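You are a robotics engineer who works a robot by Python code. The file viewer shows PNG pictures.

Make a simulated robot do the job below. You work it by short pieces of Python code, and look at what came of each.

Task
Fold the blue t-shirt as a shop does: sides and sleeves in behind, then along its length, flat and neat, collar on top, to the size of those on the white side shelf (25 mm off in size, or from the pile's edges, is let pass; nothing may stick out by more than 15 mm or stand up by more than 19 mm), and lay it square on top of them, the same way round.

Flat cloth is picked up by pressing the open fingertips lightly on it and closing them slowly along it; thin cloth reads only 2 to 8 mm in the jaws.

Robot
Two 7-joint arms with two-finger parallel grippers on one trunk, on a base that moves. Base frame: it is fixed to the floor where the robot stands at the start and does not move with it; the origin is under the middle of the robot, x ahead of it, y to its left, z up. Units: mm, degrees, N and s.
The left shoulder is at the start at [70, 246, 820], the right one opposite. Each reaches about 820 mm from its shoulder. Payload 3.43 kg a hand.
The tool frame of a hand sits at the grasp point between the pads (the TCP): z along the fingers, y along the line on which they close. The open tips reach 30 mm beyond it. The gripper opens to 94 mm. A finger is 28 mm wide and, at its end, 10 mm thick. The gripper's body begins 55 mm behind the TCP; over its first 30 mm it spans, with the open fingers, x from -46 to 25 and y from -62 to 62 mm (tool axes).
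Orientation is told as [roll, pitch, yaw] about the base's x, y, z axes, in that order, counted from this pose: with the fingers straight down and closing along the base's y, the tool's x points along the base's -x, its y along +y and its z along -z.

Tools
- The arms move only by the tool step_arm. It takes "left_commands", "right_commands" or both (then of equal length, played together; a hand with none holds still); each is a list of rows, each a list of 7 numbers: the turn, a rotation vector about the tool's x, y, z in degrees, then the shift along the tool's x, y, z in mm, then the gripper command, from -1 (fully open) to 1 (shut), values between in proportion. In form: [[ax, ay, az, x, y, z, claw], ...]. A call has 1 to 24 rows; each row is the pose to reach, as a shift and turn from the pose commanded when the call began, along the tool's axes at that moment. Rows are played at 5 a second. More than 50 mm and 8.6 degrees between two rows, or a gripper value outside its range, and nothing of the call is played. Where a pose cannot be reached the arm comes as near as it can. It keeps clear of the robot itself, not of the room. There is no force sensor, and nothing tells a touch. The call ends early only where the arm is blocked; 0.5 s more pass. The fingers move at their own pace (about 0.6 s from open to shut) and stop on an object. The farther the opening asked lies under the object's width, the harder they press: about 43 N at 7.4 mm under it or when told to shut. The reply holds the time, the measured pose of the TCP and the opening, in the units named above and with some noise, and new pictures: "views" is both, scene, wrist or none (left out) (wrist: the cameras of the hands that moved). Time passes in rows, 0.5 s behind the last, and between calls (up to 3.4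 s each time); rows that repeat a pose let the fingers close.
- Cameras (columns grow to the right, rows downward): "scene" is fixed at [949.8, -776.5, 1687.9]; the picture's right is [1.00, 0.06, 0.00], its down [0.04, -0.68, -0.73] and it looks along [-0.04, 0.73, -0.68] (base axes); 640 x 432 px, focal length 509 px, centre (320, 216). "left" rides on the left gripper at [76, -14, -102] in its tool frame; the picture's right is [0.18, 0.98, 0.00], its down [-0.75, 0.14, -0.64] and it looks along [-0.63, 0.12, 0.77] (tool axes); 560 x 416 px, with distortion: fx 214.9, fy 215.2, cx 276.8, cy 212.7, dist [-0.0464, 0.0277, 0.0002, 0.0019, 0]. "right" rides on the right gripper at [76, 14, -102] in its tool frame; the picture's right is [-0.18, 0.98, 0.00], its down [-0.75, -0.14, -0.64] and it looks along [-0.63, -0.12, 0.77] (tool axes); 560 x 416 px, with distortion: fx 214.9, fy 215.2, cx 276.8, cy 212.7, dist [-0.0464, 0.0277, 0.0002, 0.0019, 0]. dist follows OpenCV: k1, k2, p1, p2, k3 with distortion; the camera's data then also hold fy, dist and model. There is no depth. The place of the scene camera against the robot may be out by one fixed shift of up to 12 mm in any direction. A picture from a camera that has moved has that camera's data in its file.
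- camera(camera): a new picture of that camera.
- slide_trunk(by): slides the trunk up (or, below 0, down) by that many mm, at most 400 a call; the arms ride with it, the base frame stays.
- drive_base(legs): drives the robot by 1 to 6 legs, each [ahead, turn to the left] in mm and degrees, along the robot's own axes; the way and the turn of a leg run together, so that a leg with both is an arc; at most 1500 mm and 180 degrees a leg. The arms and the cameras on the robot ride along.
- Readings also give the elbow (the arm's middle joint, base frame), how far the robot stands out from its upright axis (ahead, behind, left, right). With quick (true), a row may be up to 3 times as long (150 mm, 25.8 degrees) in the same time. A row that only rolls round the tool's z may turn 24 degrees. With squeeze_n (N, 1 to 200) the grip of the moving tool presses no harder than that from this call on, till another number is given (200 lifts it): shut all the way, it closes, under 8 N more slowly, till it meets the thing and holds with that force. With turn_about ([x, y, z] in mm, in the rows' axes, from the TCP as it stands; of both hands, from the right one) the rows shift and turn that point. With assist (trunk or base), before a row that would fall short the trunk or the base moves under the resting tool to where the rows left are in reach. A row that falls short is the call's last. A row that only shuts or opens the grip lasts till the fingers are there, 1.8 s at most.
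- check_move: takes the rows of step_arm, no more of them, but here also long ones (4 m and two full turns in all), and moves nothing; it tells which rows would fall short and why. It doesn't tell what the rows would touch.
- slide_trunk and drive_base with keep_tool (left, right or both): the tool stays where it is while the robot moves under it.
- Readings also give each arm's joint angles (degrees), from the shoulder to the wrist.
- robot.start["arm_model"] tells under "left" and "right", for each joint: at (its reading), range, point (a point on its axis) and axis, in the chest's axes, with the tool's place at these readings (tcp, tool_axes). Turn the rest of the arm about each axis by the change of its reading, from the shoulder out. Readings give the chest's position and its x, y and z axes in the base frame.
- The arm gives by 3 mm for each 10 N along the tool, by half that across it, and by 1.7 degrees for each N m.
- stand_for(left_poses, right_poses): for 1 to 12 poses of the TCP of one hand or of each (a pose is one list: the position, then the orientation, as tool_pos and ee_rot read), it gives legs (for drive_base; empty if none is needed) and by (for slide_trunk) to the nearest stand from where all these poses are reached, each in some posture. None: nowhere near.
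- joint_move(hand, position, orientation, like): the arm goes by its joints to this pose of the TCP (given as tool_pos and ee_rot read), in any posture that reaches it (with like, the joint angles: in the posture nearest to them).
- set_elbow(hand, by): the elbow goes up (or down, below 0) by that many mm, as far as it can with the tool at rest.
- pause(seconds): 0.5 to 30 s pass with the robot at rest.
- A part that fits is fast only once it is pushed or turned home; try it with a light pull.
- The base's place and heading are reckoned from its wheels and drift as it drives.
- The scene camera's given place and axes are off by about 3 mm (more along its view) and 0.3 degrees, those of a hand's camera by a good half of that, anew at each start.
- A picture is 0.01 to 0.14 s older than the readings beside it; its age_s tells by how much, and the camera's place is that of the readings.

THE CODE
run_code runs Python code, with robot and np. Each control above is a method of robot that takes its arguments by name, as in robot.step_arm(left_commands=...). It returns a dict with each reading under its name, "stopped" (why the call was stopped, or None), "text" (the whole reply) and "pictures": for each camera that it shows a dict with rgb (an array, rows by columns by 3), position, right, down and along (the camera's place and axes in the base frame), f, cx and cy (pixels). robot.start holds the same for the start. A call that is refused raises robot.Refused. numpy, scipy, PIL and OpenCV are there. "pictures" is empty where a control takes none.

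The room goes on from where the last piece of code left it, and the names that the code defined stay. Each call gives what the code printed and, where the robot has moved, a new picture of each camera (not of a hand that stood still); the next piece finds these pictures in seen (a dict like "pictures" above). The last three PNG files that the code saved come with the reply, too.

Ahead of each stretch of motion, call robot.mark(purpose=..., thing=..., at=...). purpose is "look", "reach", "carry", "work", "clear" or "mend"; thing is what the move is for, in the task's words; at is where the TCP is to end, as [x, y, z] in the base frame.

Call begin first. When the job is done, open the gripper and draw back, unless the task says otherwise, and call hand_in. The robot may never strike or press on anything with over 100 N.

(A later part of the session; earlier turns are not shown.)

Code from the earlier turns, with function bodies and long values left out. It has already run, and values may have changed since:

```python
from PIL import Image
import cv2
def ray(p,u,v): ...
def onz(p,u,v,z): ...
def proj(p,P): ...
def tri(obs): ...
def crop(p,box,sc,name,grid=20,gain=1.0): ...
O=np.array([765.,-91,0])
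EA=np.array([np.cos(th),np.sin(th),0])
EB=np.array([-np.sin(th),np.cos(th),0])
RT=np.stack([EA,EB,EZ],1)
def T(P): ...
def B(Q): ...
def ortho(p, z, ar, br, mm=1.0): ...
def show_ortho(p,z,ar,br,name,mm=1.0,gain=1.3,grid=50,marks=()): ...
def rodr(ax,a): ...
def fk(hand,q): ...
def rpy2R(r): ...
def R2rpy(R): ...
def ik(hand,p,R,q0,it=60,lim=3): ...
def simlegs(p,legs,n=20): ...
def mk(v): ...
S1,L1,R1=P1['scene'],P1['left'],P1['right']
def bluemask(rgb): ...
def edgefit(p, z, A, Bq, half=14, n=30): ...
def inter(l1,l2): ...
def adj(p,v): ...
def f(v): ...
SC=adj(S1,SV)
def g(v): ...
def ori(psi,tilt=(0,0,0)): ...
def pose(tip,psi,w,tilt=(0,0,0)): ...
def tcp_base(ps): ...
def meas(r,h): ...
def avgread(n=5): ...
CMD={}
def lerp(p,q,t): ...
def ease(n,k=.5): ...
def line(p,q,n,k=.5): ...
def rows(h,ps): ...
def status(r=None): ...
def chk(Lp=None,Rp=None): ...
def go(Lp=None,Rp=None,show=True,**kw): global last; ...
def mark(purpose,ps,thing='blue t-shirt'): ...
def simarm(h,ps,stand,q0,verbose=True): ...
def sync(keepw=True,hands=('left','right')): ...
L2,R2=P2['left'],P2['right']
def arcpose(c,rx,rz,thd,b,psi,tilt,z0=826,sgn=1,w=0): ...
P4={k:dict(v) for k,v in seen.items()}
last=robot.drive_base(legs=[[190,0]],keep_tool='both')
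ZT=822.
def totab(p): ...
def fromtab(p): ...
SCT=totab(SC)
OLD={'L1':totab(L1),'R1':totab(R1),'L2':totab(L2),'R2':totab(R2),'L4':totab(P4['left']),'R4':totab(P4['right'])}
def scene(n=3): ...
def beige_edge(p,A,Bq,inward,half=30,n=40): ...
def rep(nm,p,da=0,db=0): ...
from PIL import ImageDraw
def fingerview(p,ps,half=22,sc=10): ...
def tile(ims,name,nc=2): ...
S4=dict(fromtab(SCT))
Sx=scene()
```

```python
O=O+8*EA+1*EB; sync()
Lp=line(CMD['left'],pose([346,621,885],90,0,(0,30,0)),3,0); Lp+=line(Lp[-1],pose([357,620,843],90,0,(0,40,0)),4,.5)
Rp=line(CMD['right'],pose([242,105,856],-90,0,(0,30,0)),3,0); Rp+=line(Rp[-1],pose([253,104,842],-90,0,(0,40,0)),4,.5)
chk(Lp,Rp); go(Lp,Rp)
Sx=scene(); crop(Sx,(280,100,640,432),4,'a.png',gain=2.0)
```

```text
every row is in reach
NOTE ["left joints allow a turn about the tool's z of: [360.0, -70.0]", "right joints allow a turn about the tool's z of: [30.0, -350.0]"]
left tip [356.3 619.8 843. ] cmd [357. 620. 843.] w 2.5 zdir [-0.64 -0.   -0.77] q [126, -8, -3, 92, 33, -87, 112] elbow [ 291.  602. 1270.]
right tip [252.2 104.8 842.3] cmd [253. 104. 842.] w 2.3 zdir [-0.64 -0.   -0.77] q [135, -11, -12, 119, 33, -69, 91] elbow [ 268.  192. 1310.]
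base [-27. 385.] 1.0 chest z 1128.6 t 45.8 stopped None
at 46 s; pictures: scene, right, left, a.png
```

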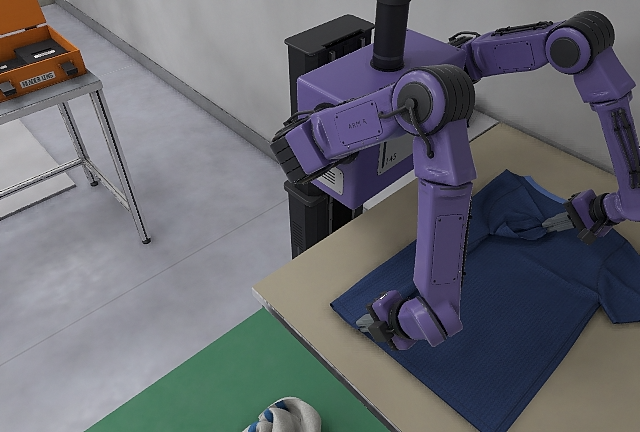

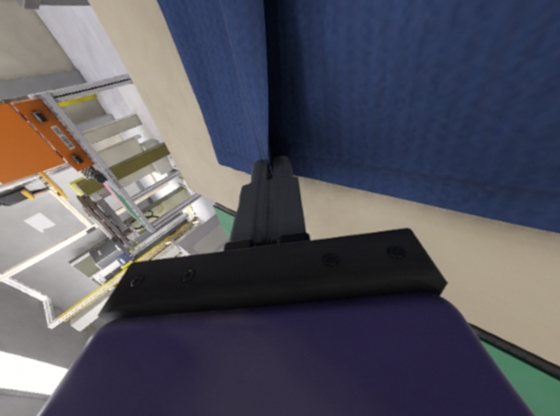

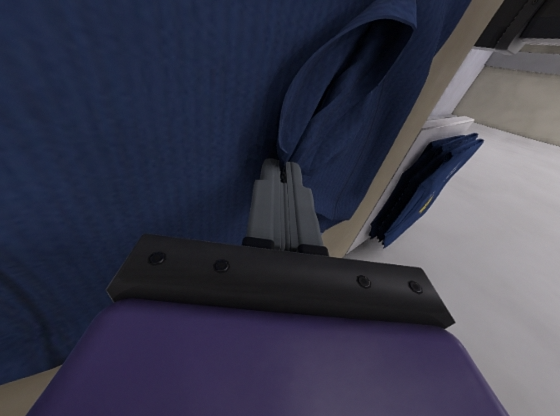

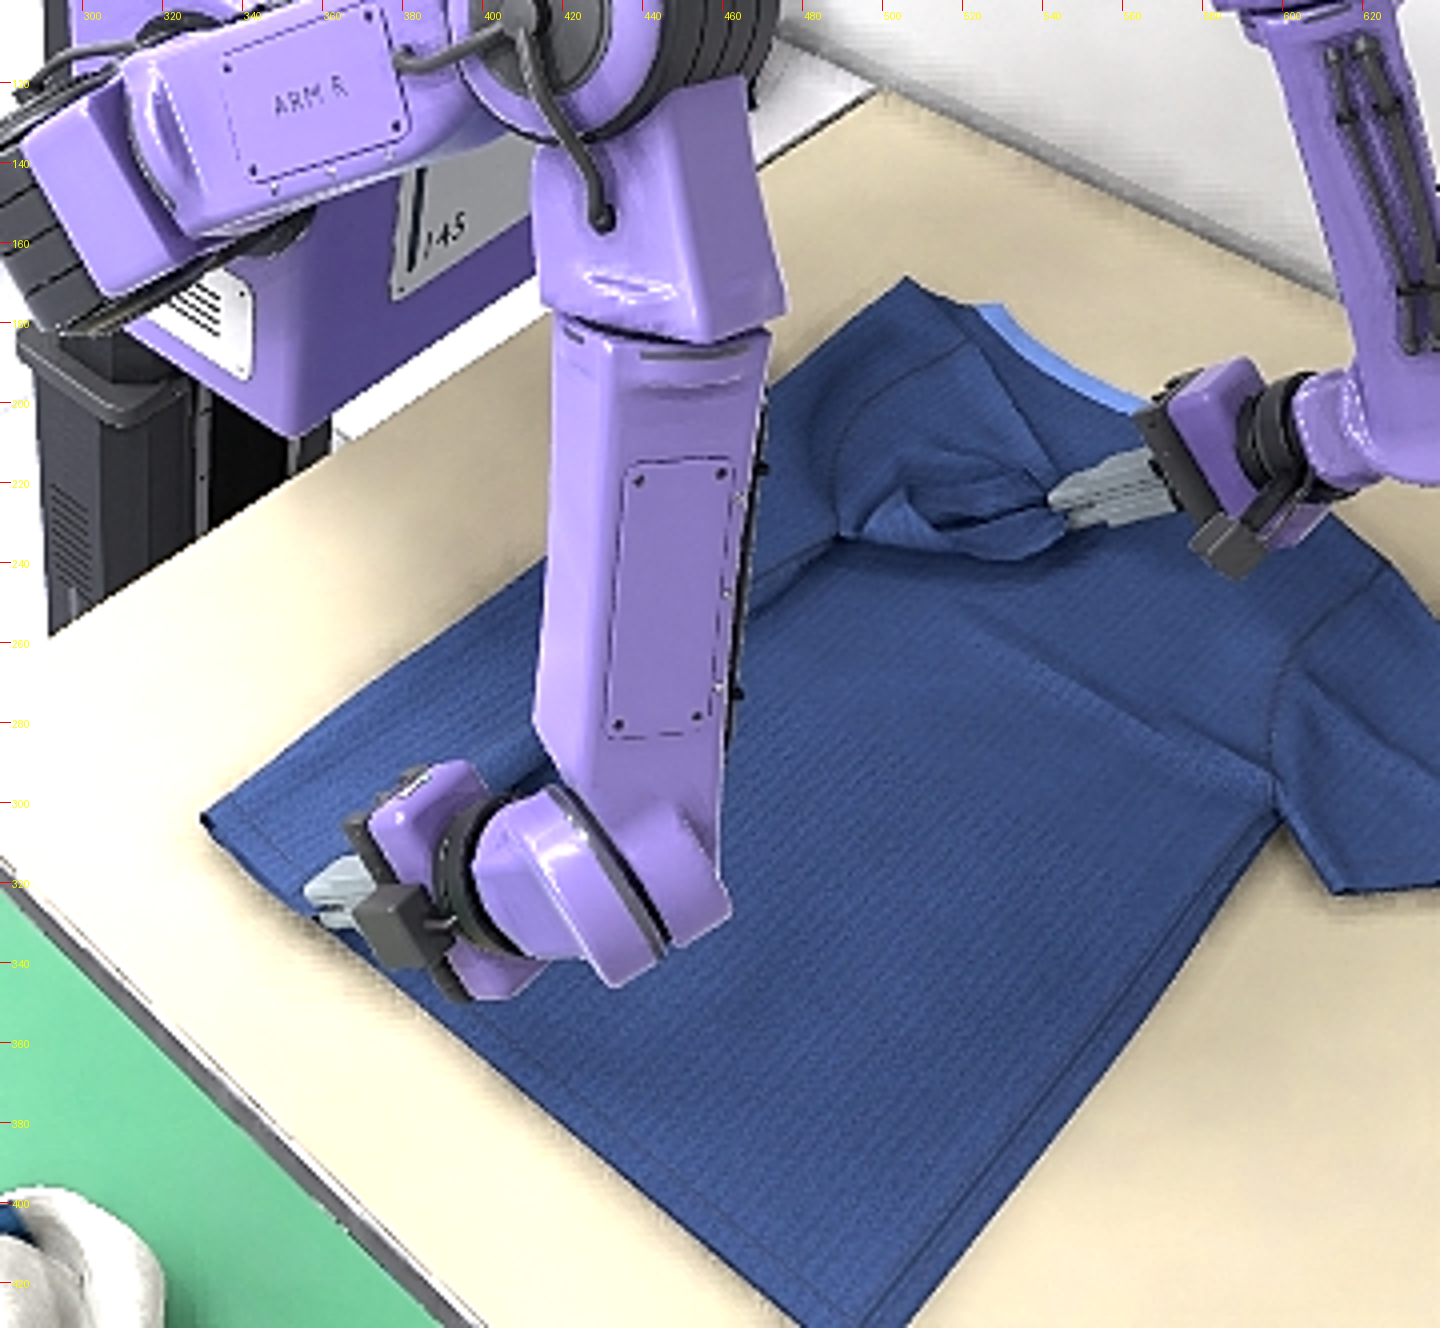

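```python
show_ortho(Sx,834,(0,700),(0,900),'a.png',gain=1.8)
show_ortho(seen['right'],834,(50,450),(0,250),'c.png',gain=1.5,mm=.5)
show_ortho(seen['left'],834,(50,550),(450,850),'b.png',gain=1.8,mm=.5)
```

```text
at 46 s; pictures: a.png, c.png, b.png
```

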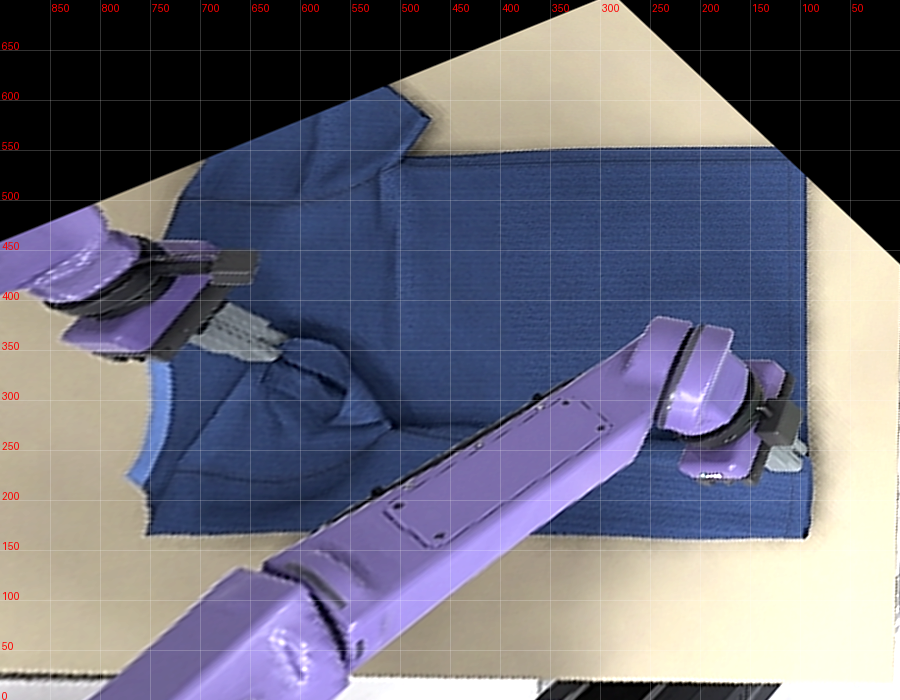

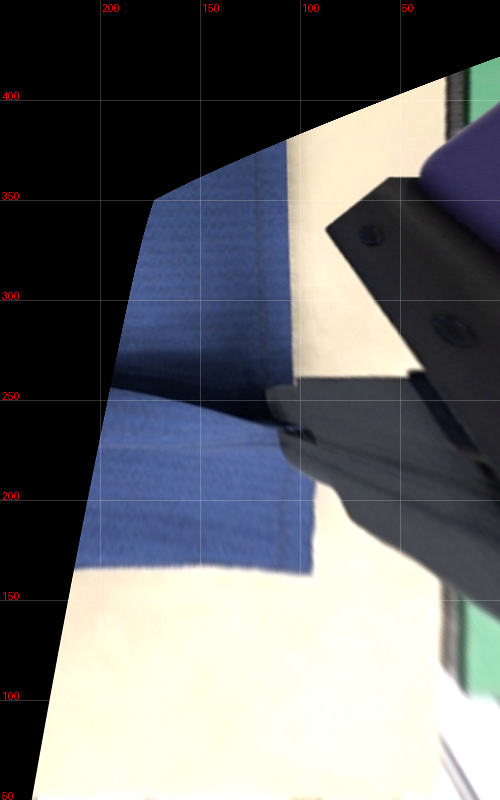

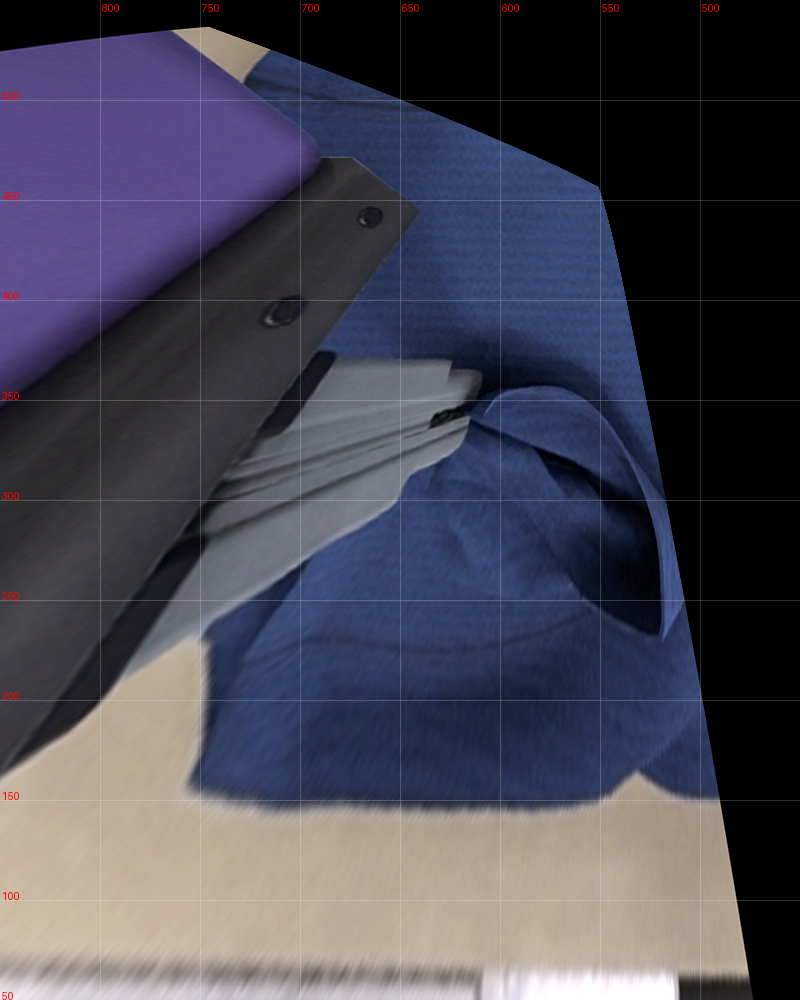

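```python
Lp=line(CMD['left'],pose([361,620,843],90,0,(0,40,0)),2,0); Rp=line(CMD['right'],pose([261,104,842],-90,0,(0,40,0)),2,0)
go(Lp,Rp,show=False)
mark('clear',pose([440,620,900],90,36,(0,30,0)))
Lp=line(CMD['left'],pose([361,620,850],90,22,(0,40,0)),3,0); Lp+=[Lp[-1]]; Lp+=line(Lp[-1],pose([400,615,858],90,22,(0,40,0)),3,0); Lp+=line(Lp[-1],pose([470,615,950],90,36,(0,20,0)),5,.5)
Rp=line(CMD['right'],pose([261,104,849],-90,22,(0,40,0)),3,0); Rp+=[Rp[-1]]; Rp+=line(Rp[-1],pose([300,104,857],-90,22,(0,40,0)),3,0); Rp+=line(Rp[-1],pose([400,108,950],-90,36,(0,20,0)),5,.5)
go(Lp,Rp)
Sx=scene(); crop(Sx,(280,100,640,432),4,'a.png',gain=2.0)
```

```text
NOTE ["left joints allow a turn about the tool's z of: [360.0, -70.0]", "right joints allow a turn about the tool's z of: [30.0, -350.0]"]
NOTE ["left joints allow a turn about the tool's z of: [360.0, -60.0]", "right joints allow a turn about the tool's z of: [30.0, -360.0]"]
left tip [469.9 614.4 949.4] cmd [470. 615. 950.] w 36.2 zdir [-0.35  0.01 -0.94] q [138, -8, -3, 82, 35, -90, 114] elbow [ 253.  597. 1319.]
right tip [398.2 108.2 952.1] cmd [400. 108. 950.] w 35.9 zdir [-0.34 -0.   -0.94] q [149, -11, -13, 105, 37, -80, 97] elbow [ 219.  192. 1358.]
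base [-27. 385.] 1.0 chest z 1128.6 t 50.7 stopped None
at 51 s; pictures: scene, right, left, a.png
```

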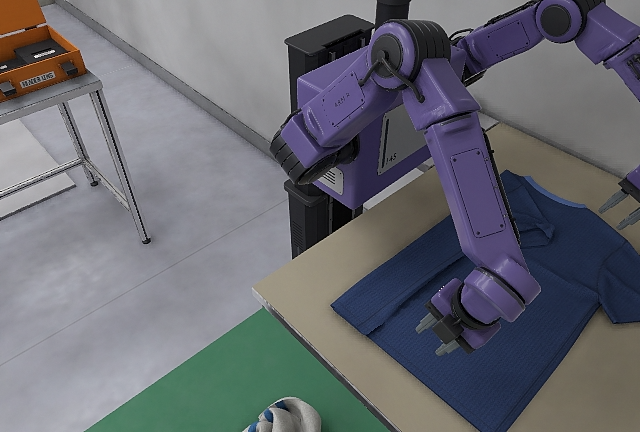

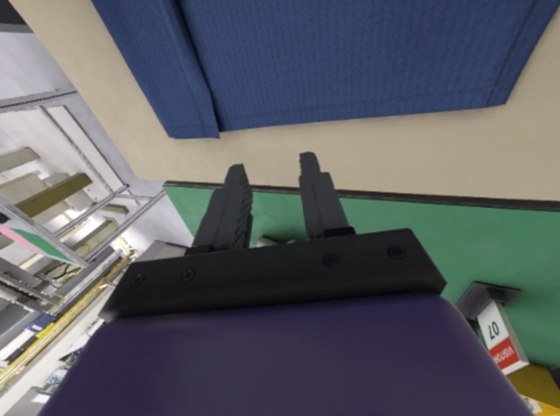

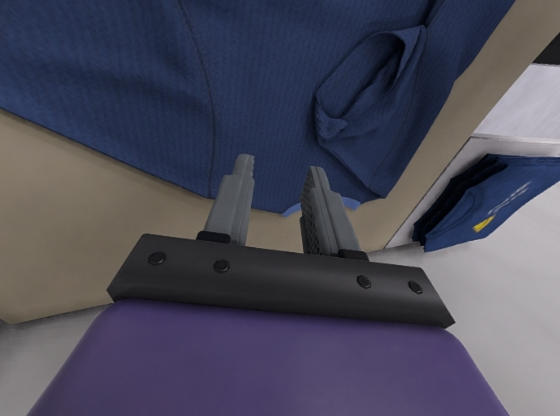

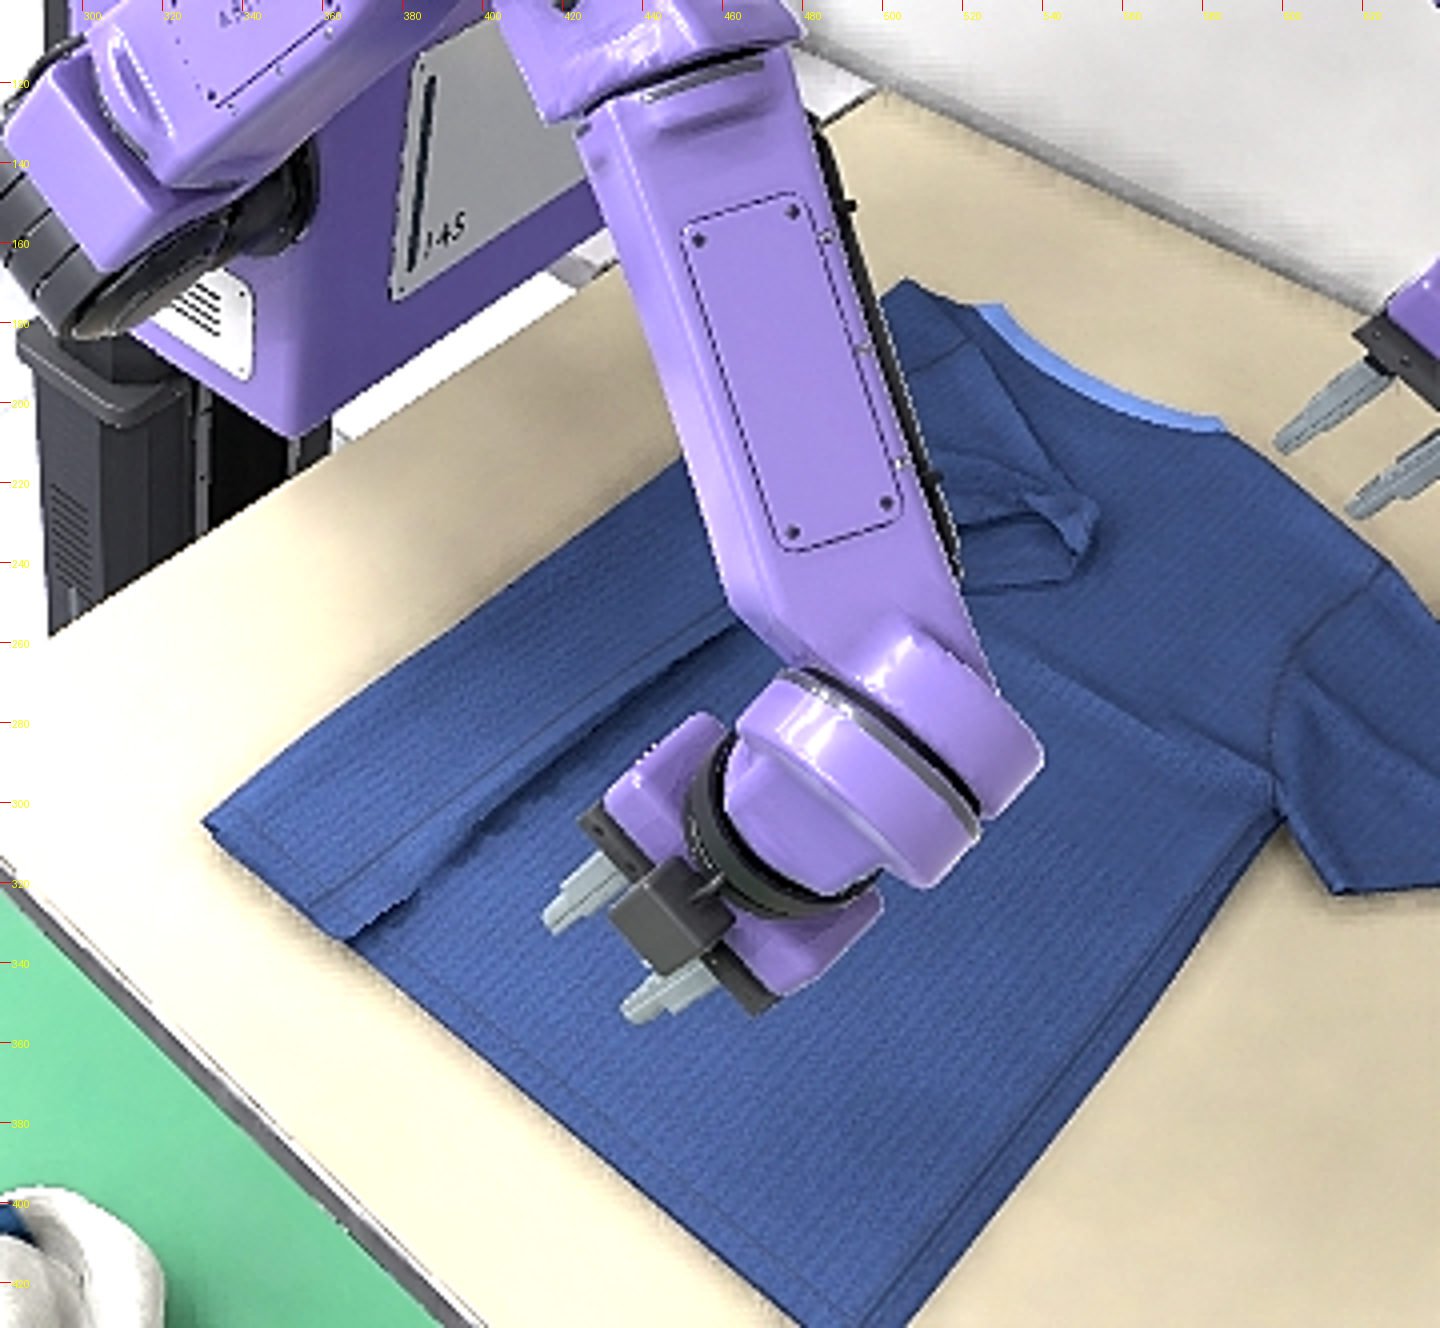

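```python
P5={k:totab(v) for k,v in seen.items()}
crop(seen['left'],(280,0,500,230),5,'a.png',gain=2.2)
show_ortho(seen['left'],828,(100,750),(450,850),'b.png',gain=1.9,mm=.5)
show_ortho(seen['right'],828,(100,650),(0,350),'c.png',gain=1.6,mm=.5)
```

```text
at 51 s; pictures: a.png, b.png, c.png
```

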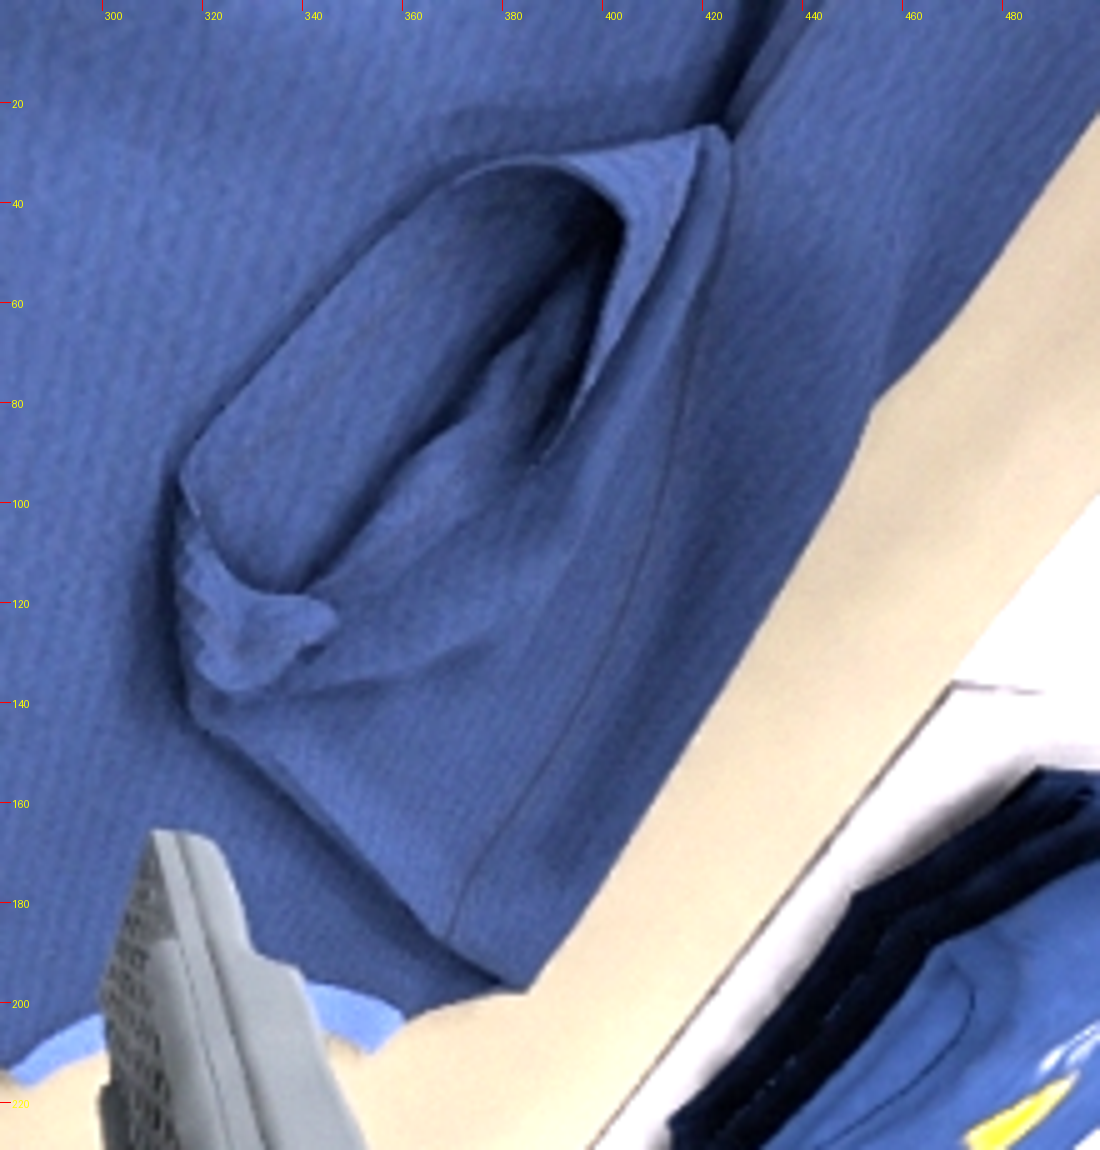

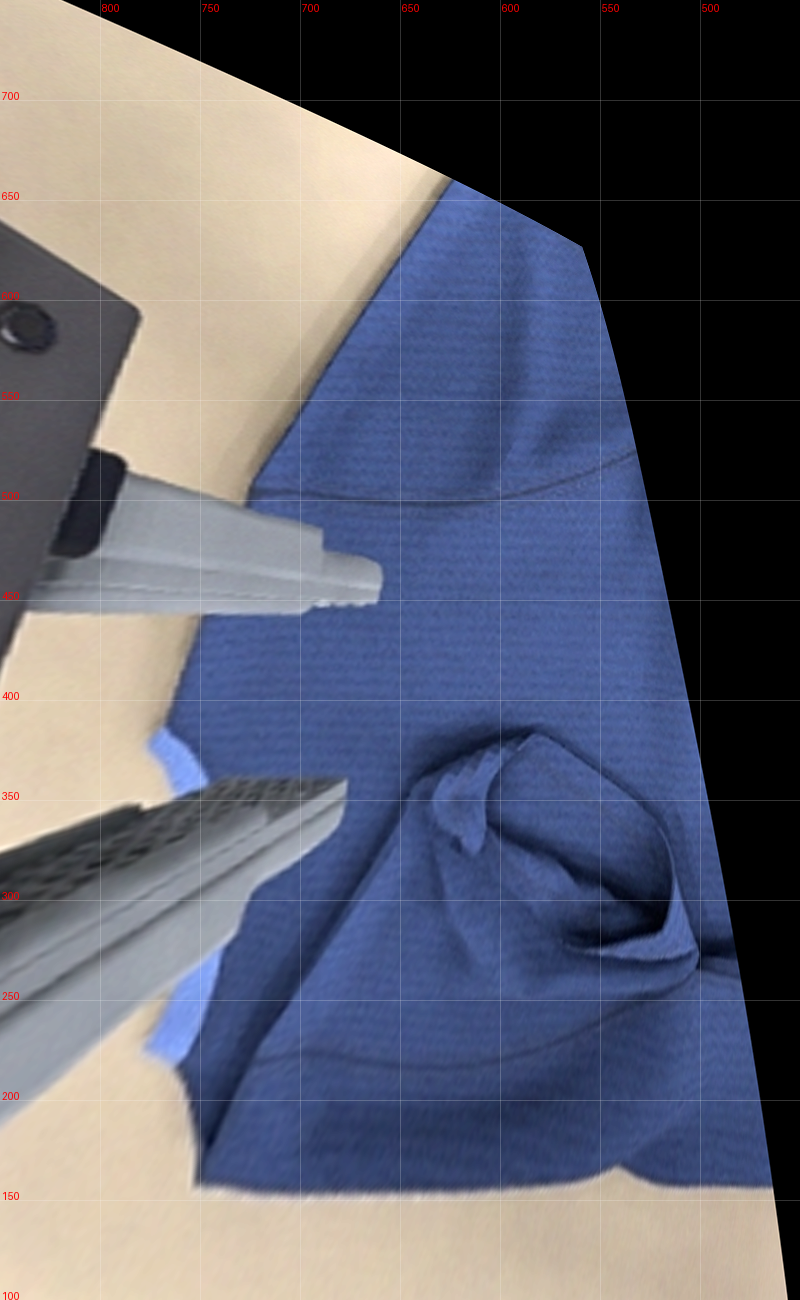

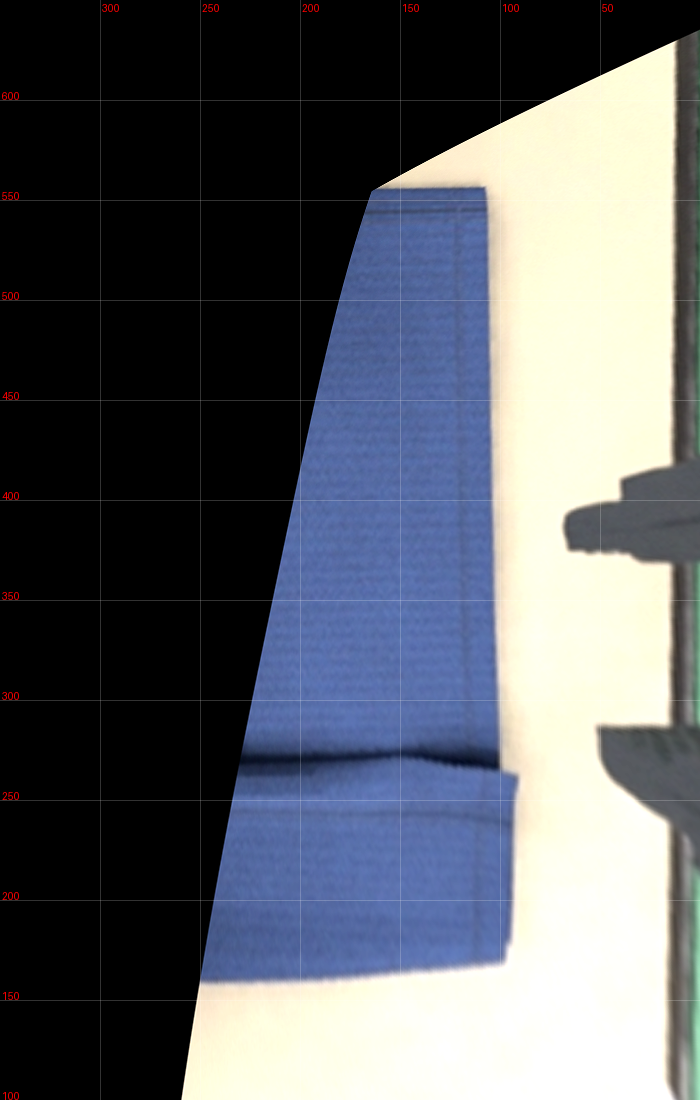

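```python
Sx=scene(8); L5=fromtab(P5['left'])
def triT(obs):
    X,e=tri(obs); return T(X).round(1),e
print('tip',triT([(Sx,534,223.5),(L5,346,123)]))
print('corner',triT([(Sx,548,243.5),(L5,316,96)]))
print('lump',triT([(Sx,549.5,223),(L5,326,137)]))
print('shoulder corner',triT([(Sx,505.7,169),(L5,385,198)]))
print('seam',triT([(Sx,522,184.5),(L5,369,188)]))
crop(Sx,(490,160,580,260),12,'a.png',gain=2.4,grid=10)
crop(L5,(300,70,380,160),12,'b.png',gain=2.4,grid=10)
```

```text
tip (array([329.5, 610.7, 835.9]), [1.9, 1.9])
corner (array([382. , 584.7, 828.1]), [0.2, 0.2])
lump (array([357.5, 628.6, 843.7]), [3.1, 3.1])
shoulder corner (array([167.6, 746.9, 836.1]), [1.3, 1.3])
seam (array([234.1, 714.7, 841.5]), [0.6, 0.6])
at 51 s; pictures: a.png, b.png
```

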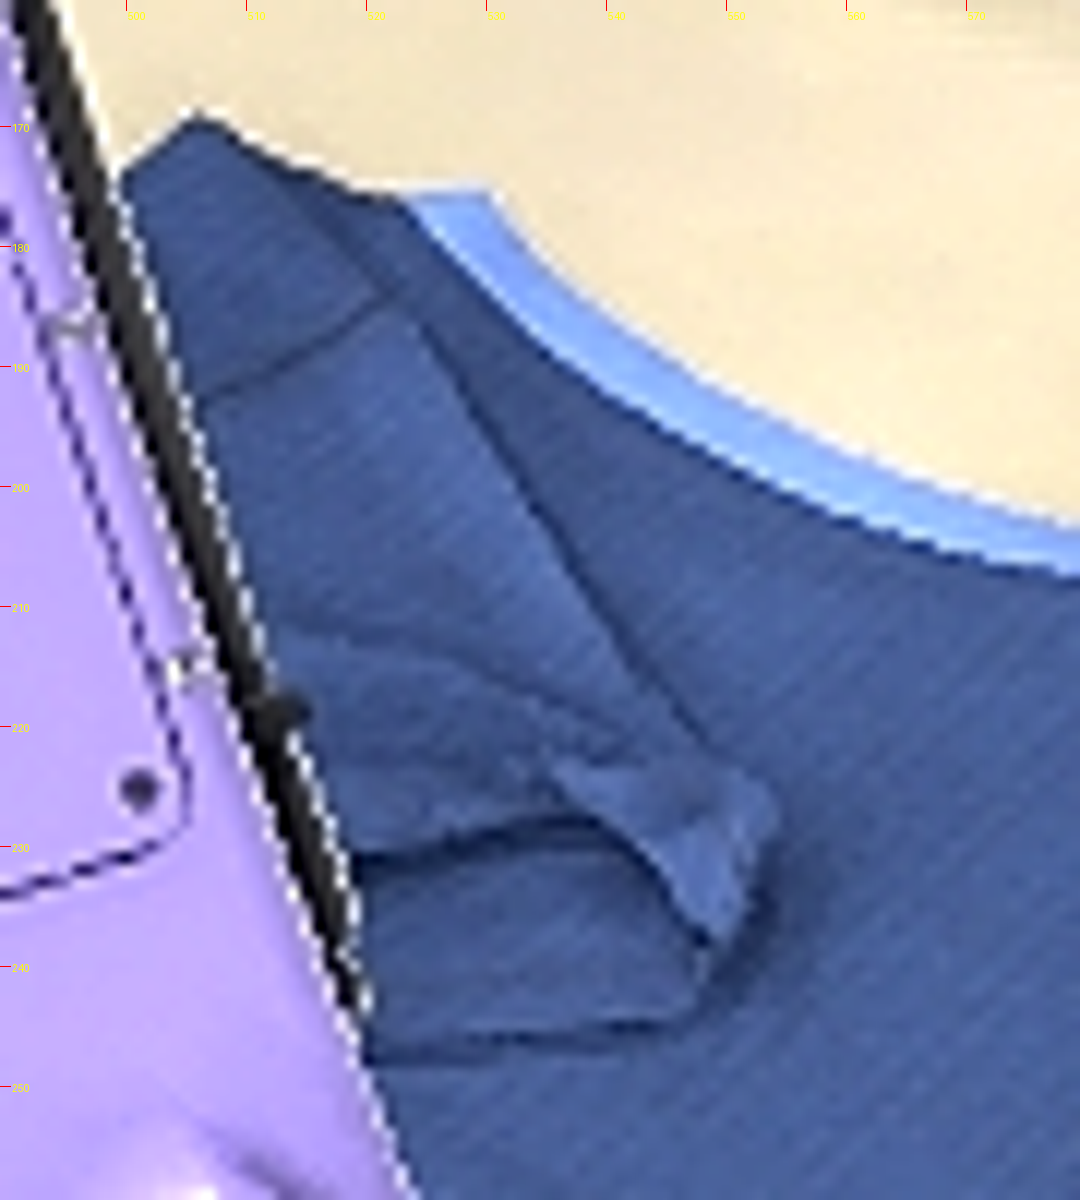

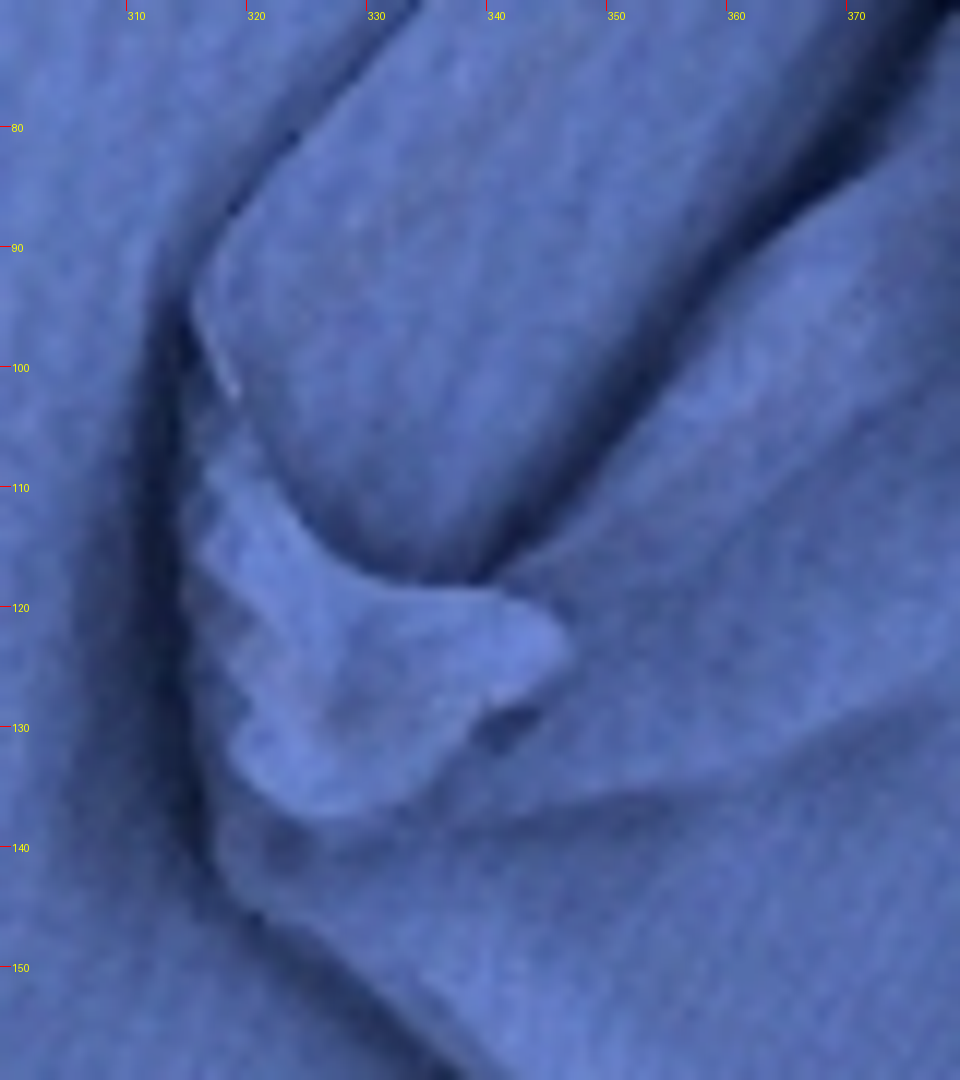

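```python
mark('reach',pose([640,608,822],90,40))
Lp=line(CMD['left'],pose([625,605,900],90,44),7,.8); Rp=line(CMD['right'],pose([540,124,900],-90,42),7,.8)
chk(Lp,Rp); go(Lp,Rp)
P6={h:totab(robot.camera(camera=h)['pictures'][h]) for h in('left','right')}
show_ortho(fromtab(P6['left']),826,(400,750),(450,800),'b.png',gain=1.9,mm=.4,grid=25)
show_ortho(fromtab(P6['right']),826,(400,650),(30,250),'c.png',gain=1.6,mm=.4,grid=25)
Sx=scene(); crop(Sx,(280,100,640,432),4,'a.png',gain=2.0)
```

```text
every row is in reach
NOTE ["left joints allow a turn about the tool's z of: [310.0, -70.0]", "right joints allow a turn about the tool's z of: [70.0, -320.0]"]
left tip [622.9 606.2 897.9] cmd [625. 605. 900.] w 44.0 zdir [-0.01  0.   -1.  ] q [116, -7, -6, 52, 31, -77, 111] elbow [ 310.  607. 1230.]
right tip [540.8 124.2 900.1] cmd [540. 124. 900.] w 41.7 zdir [ 0.  0. -1.] q [135, -9, -13, 87, 36, -59, 91] elbow [ 272.  181. 1311.]
base [-27. 385.] 1.0 chest z 1128.6 t 53.3 stopped None
at 53 s; pictures: scene, right, left, b.png, c.png, a.png
```

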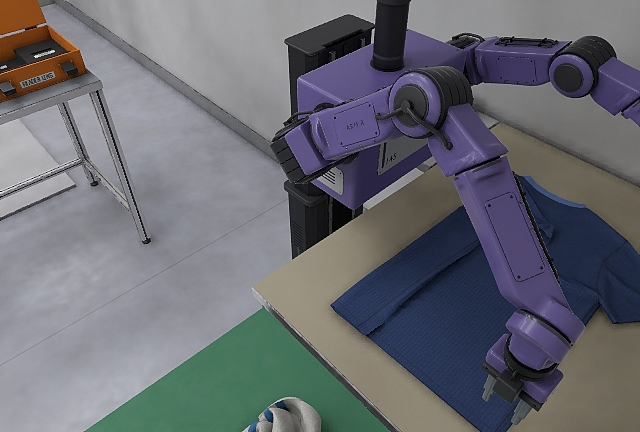

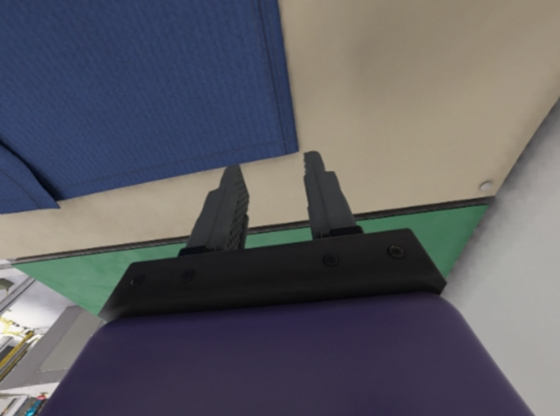

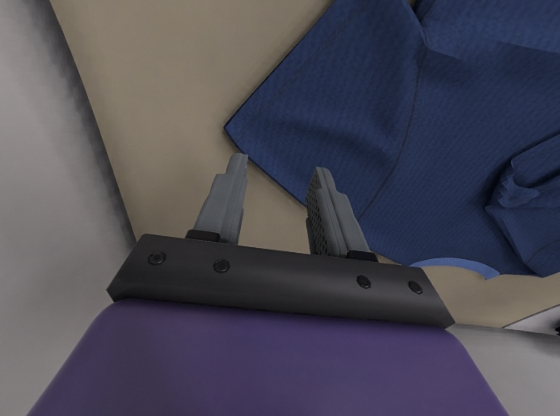

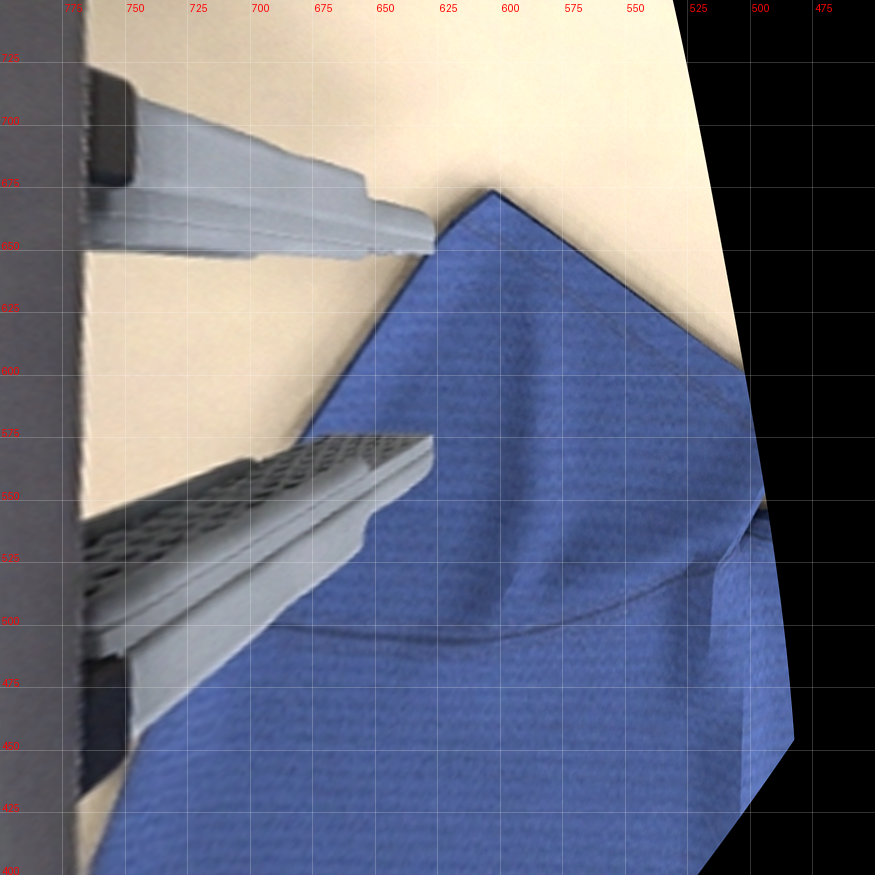

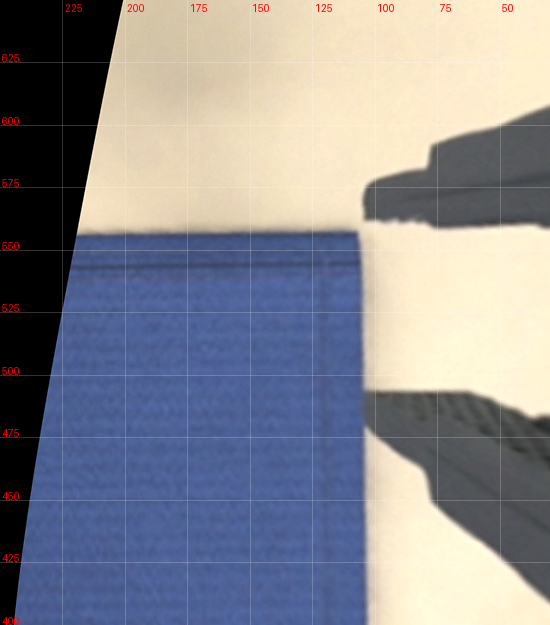

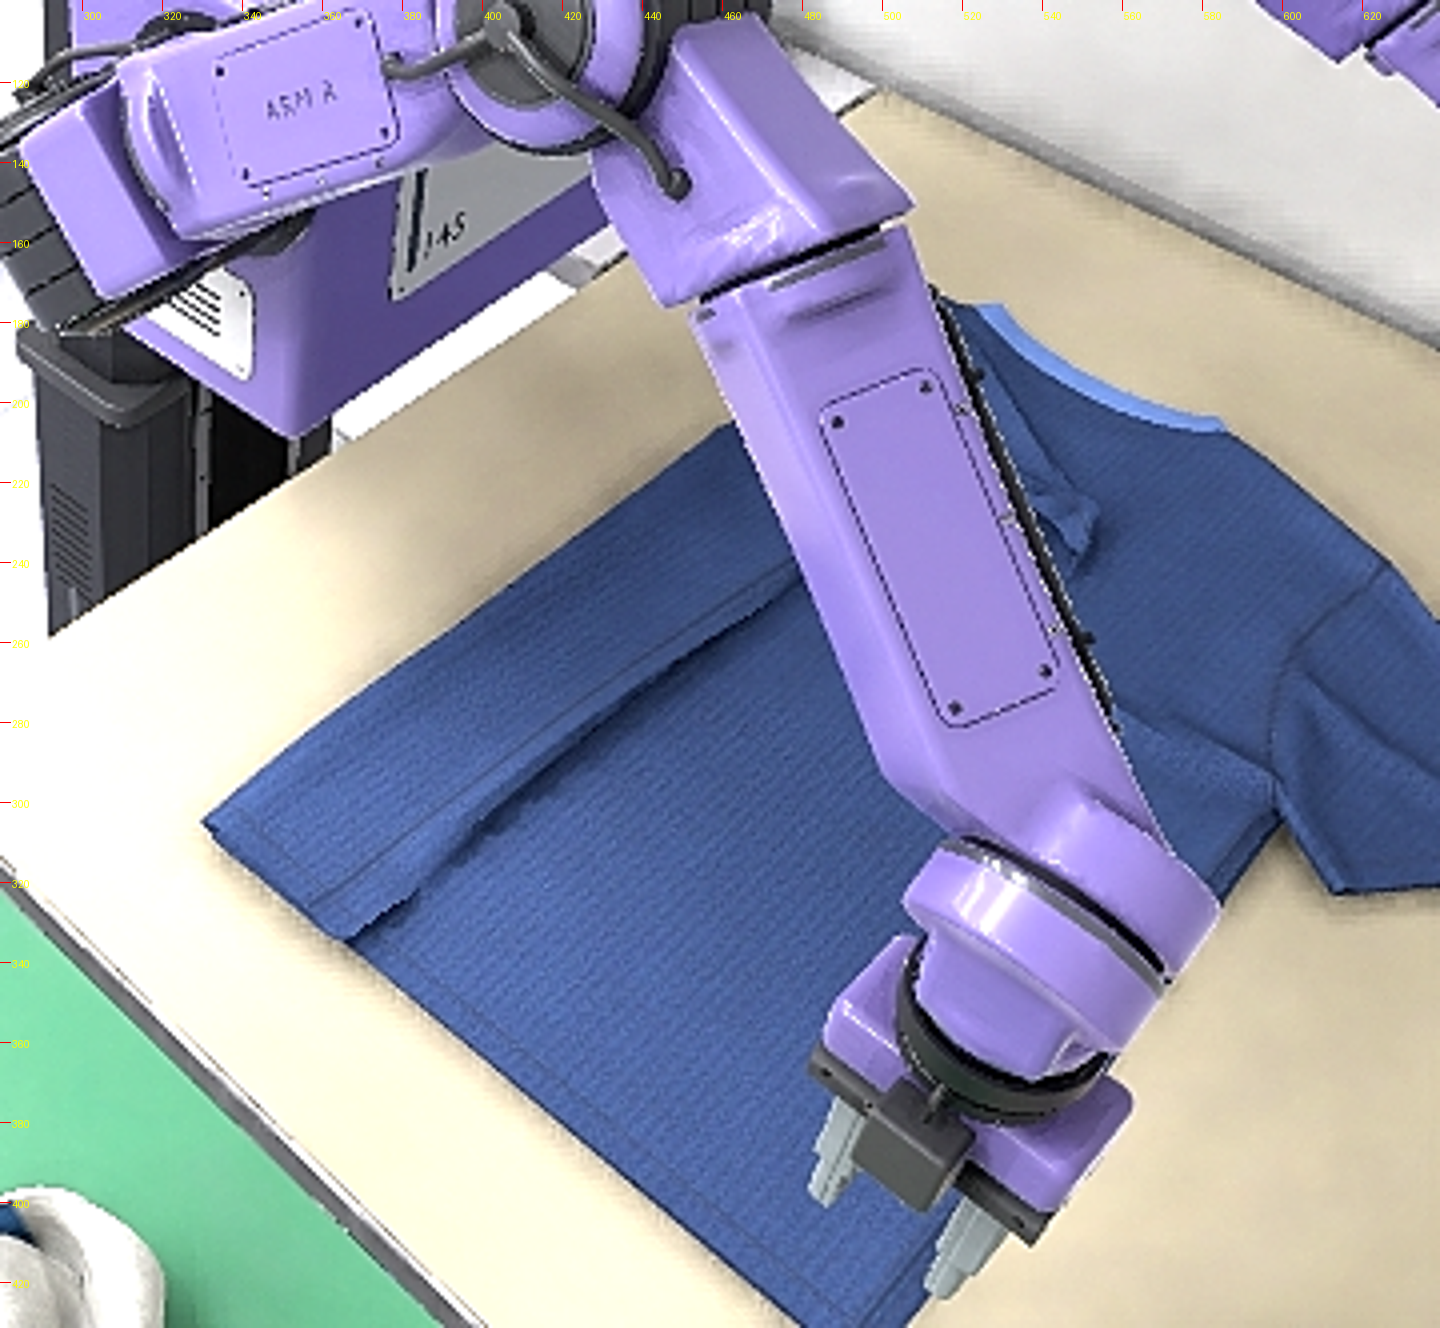

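```python
def lean(n,deg):
    n=np.array([n[0],n[1],0.]); n/=np.linalg.norm(n); return np.cross([0,0,1.],n)*deg
def pinch_rows(E,n,psi,z,G,out,steps=9,tl=1.5):
    E=np.array(E,float); n=np.array(n,float); inner=E-(G-out)*n
    P=[pose([*(inner+n*max(w,4)/2),z],psi,w,lean(n,tl)) for w in np.linspace(G,0,steps+1)]
    return P[0],P[1:]+[P[-1]]*2
L0,Lc=pinch_rows((653,573),(.81,-.585),54,820,40,6); R0_,Rc=pinch_rows((556.5,124),(1,0),-90,820.5,39,6)
up=lambda p,dz:(p[0]+[0,0,dz],p[1],p[2])
Lp=line(CMD['left'],up(L0,14),6,.5); Lp+=line(Lp[-1],L0,3,.5)
Rp=line(CMD['right'],up(R0_,14),6,.5); Rp+=line(Rp[-1],R0_,3,.5)
chk(Lp,Rp); go(Lp,Rp)
```

```text
every row is in reach
NOTE ["left joints allow a turn about the tool's z of: [260.0, -90.0]", "right joints allow a turn about the tool's z of: [90.0, -320.0]"]
left tip [641.7 581.9 823. ] cmd [641.7 581.2 820. ] w 40.1 zdir [-0.02  0.02 -1.  ] q [97, -7, -1, 29, 25, -82, 83] elbow [ 325.  605. 1139.]
right tip [541.8 124.1 823.1] cmd [543.  124.  820.5] w 38.8 zdir [-0.02 -0.   -1.  ] q [123, -8, -12, 82, 35, -53, 89] elbow [ 304.  181. 1260.]
base [-27. 385.] 1.0 chest z 1130.1 t 56.2 stopped None
at 56 s; pictures: scene, right, left
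```

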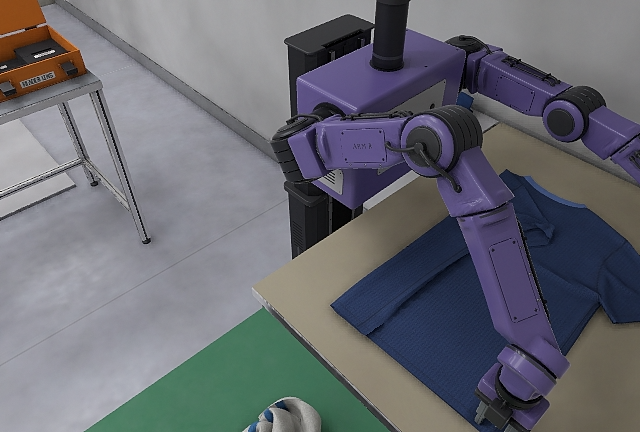

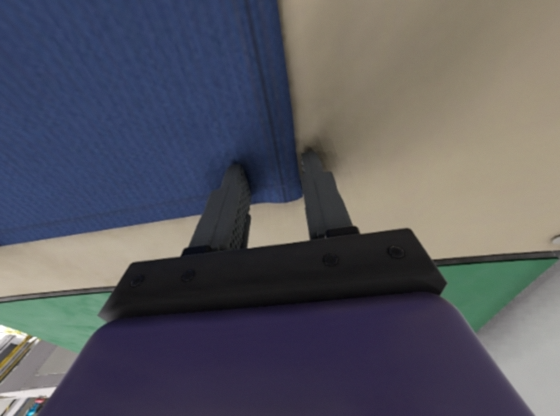

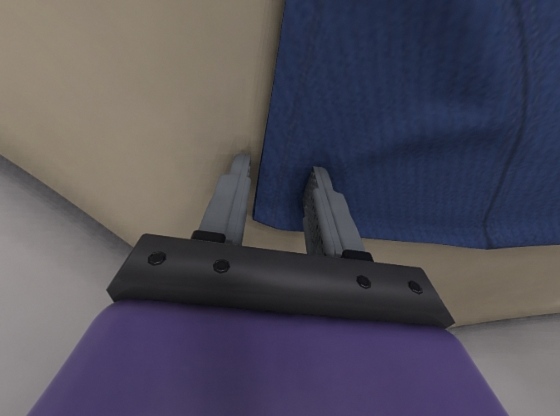

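```python
go([up(p,.7) for p in Lc],[up(p,.5) for p in Rc])
def wcrop():
    ims=[]
    for h in('left','right'):
        p=robot.camera(camera=h)['pictures'][h]
        ims.append(Image.fromarray(np.clip(p['rgb']*2.0,0,255).astype(np.uint8)).crop((170,40,390,250)).resize((880,840),Image.BICUBIC))
    tile(ims,'w.png')
wcrop()
```

```text
NOTE ["left joints allow a turn about the tool's z of: [270.0, -100.0]", "right joints allow a turn about the tool's z of: [90.0, -320.0]"]
left tip [628.6 589.5 822.2] cmd [627.1 591.7 820.7] w 3.3 zdir [-0.01  0.01 -1.  ] q [105, -6, -2, 43, 24, -74, 78] elbow [ 324.  608. 1172.]
right tip [526.1 123.  822.2] cmd [525.5 124.  821. ] w 4.7 zdir [-0.02 -0.   -1.  ] q [126, -8, -12, 88, 35, -49, 87] elbow [ 292.  182. 1277.]
base [-27. 385.] 1.0 chest z 1128.7 t 63.7 stopped None
at 64 s; pictures: scene, right, left, w.png
```

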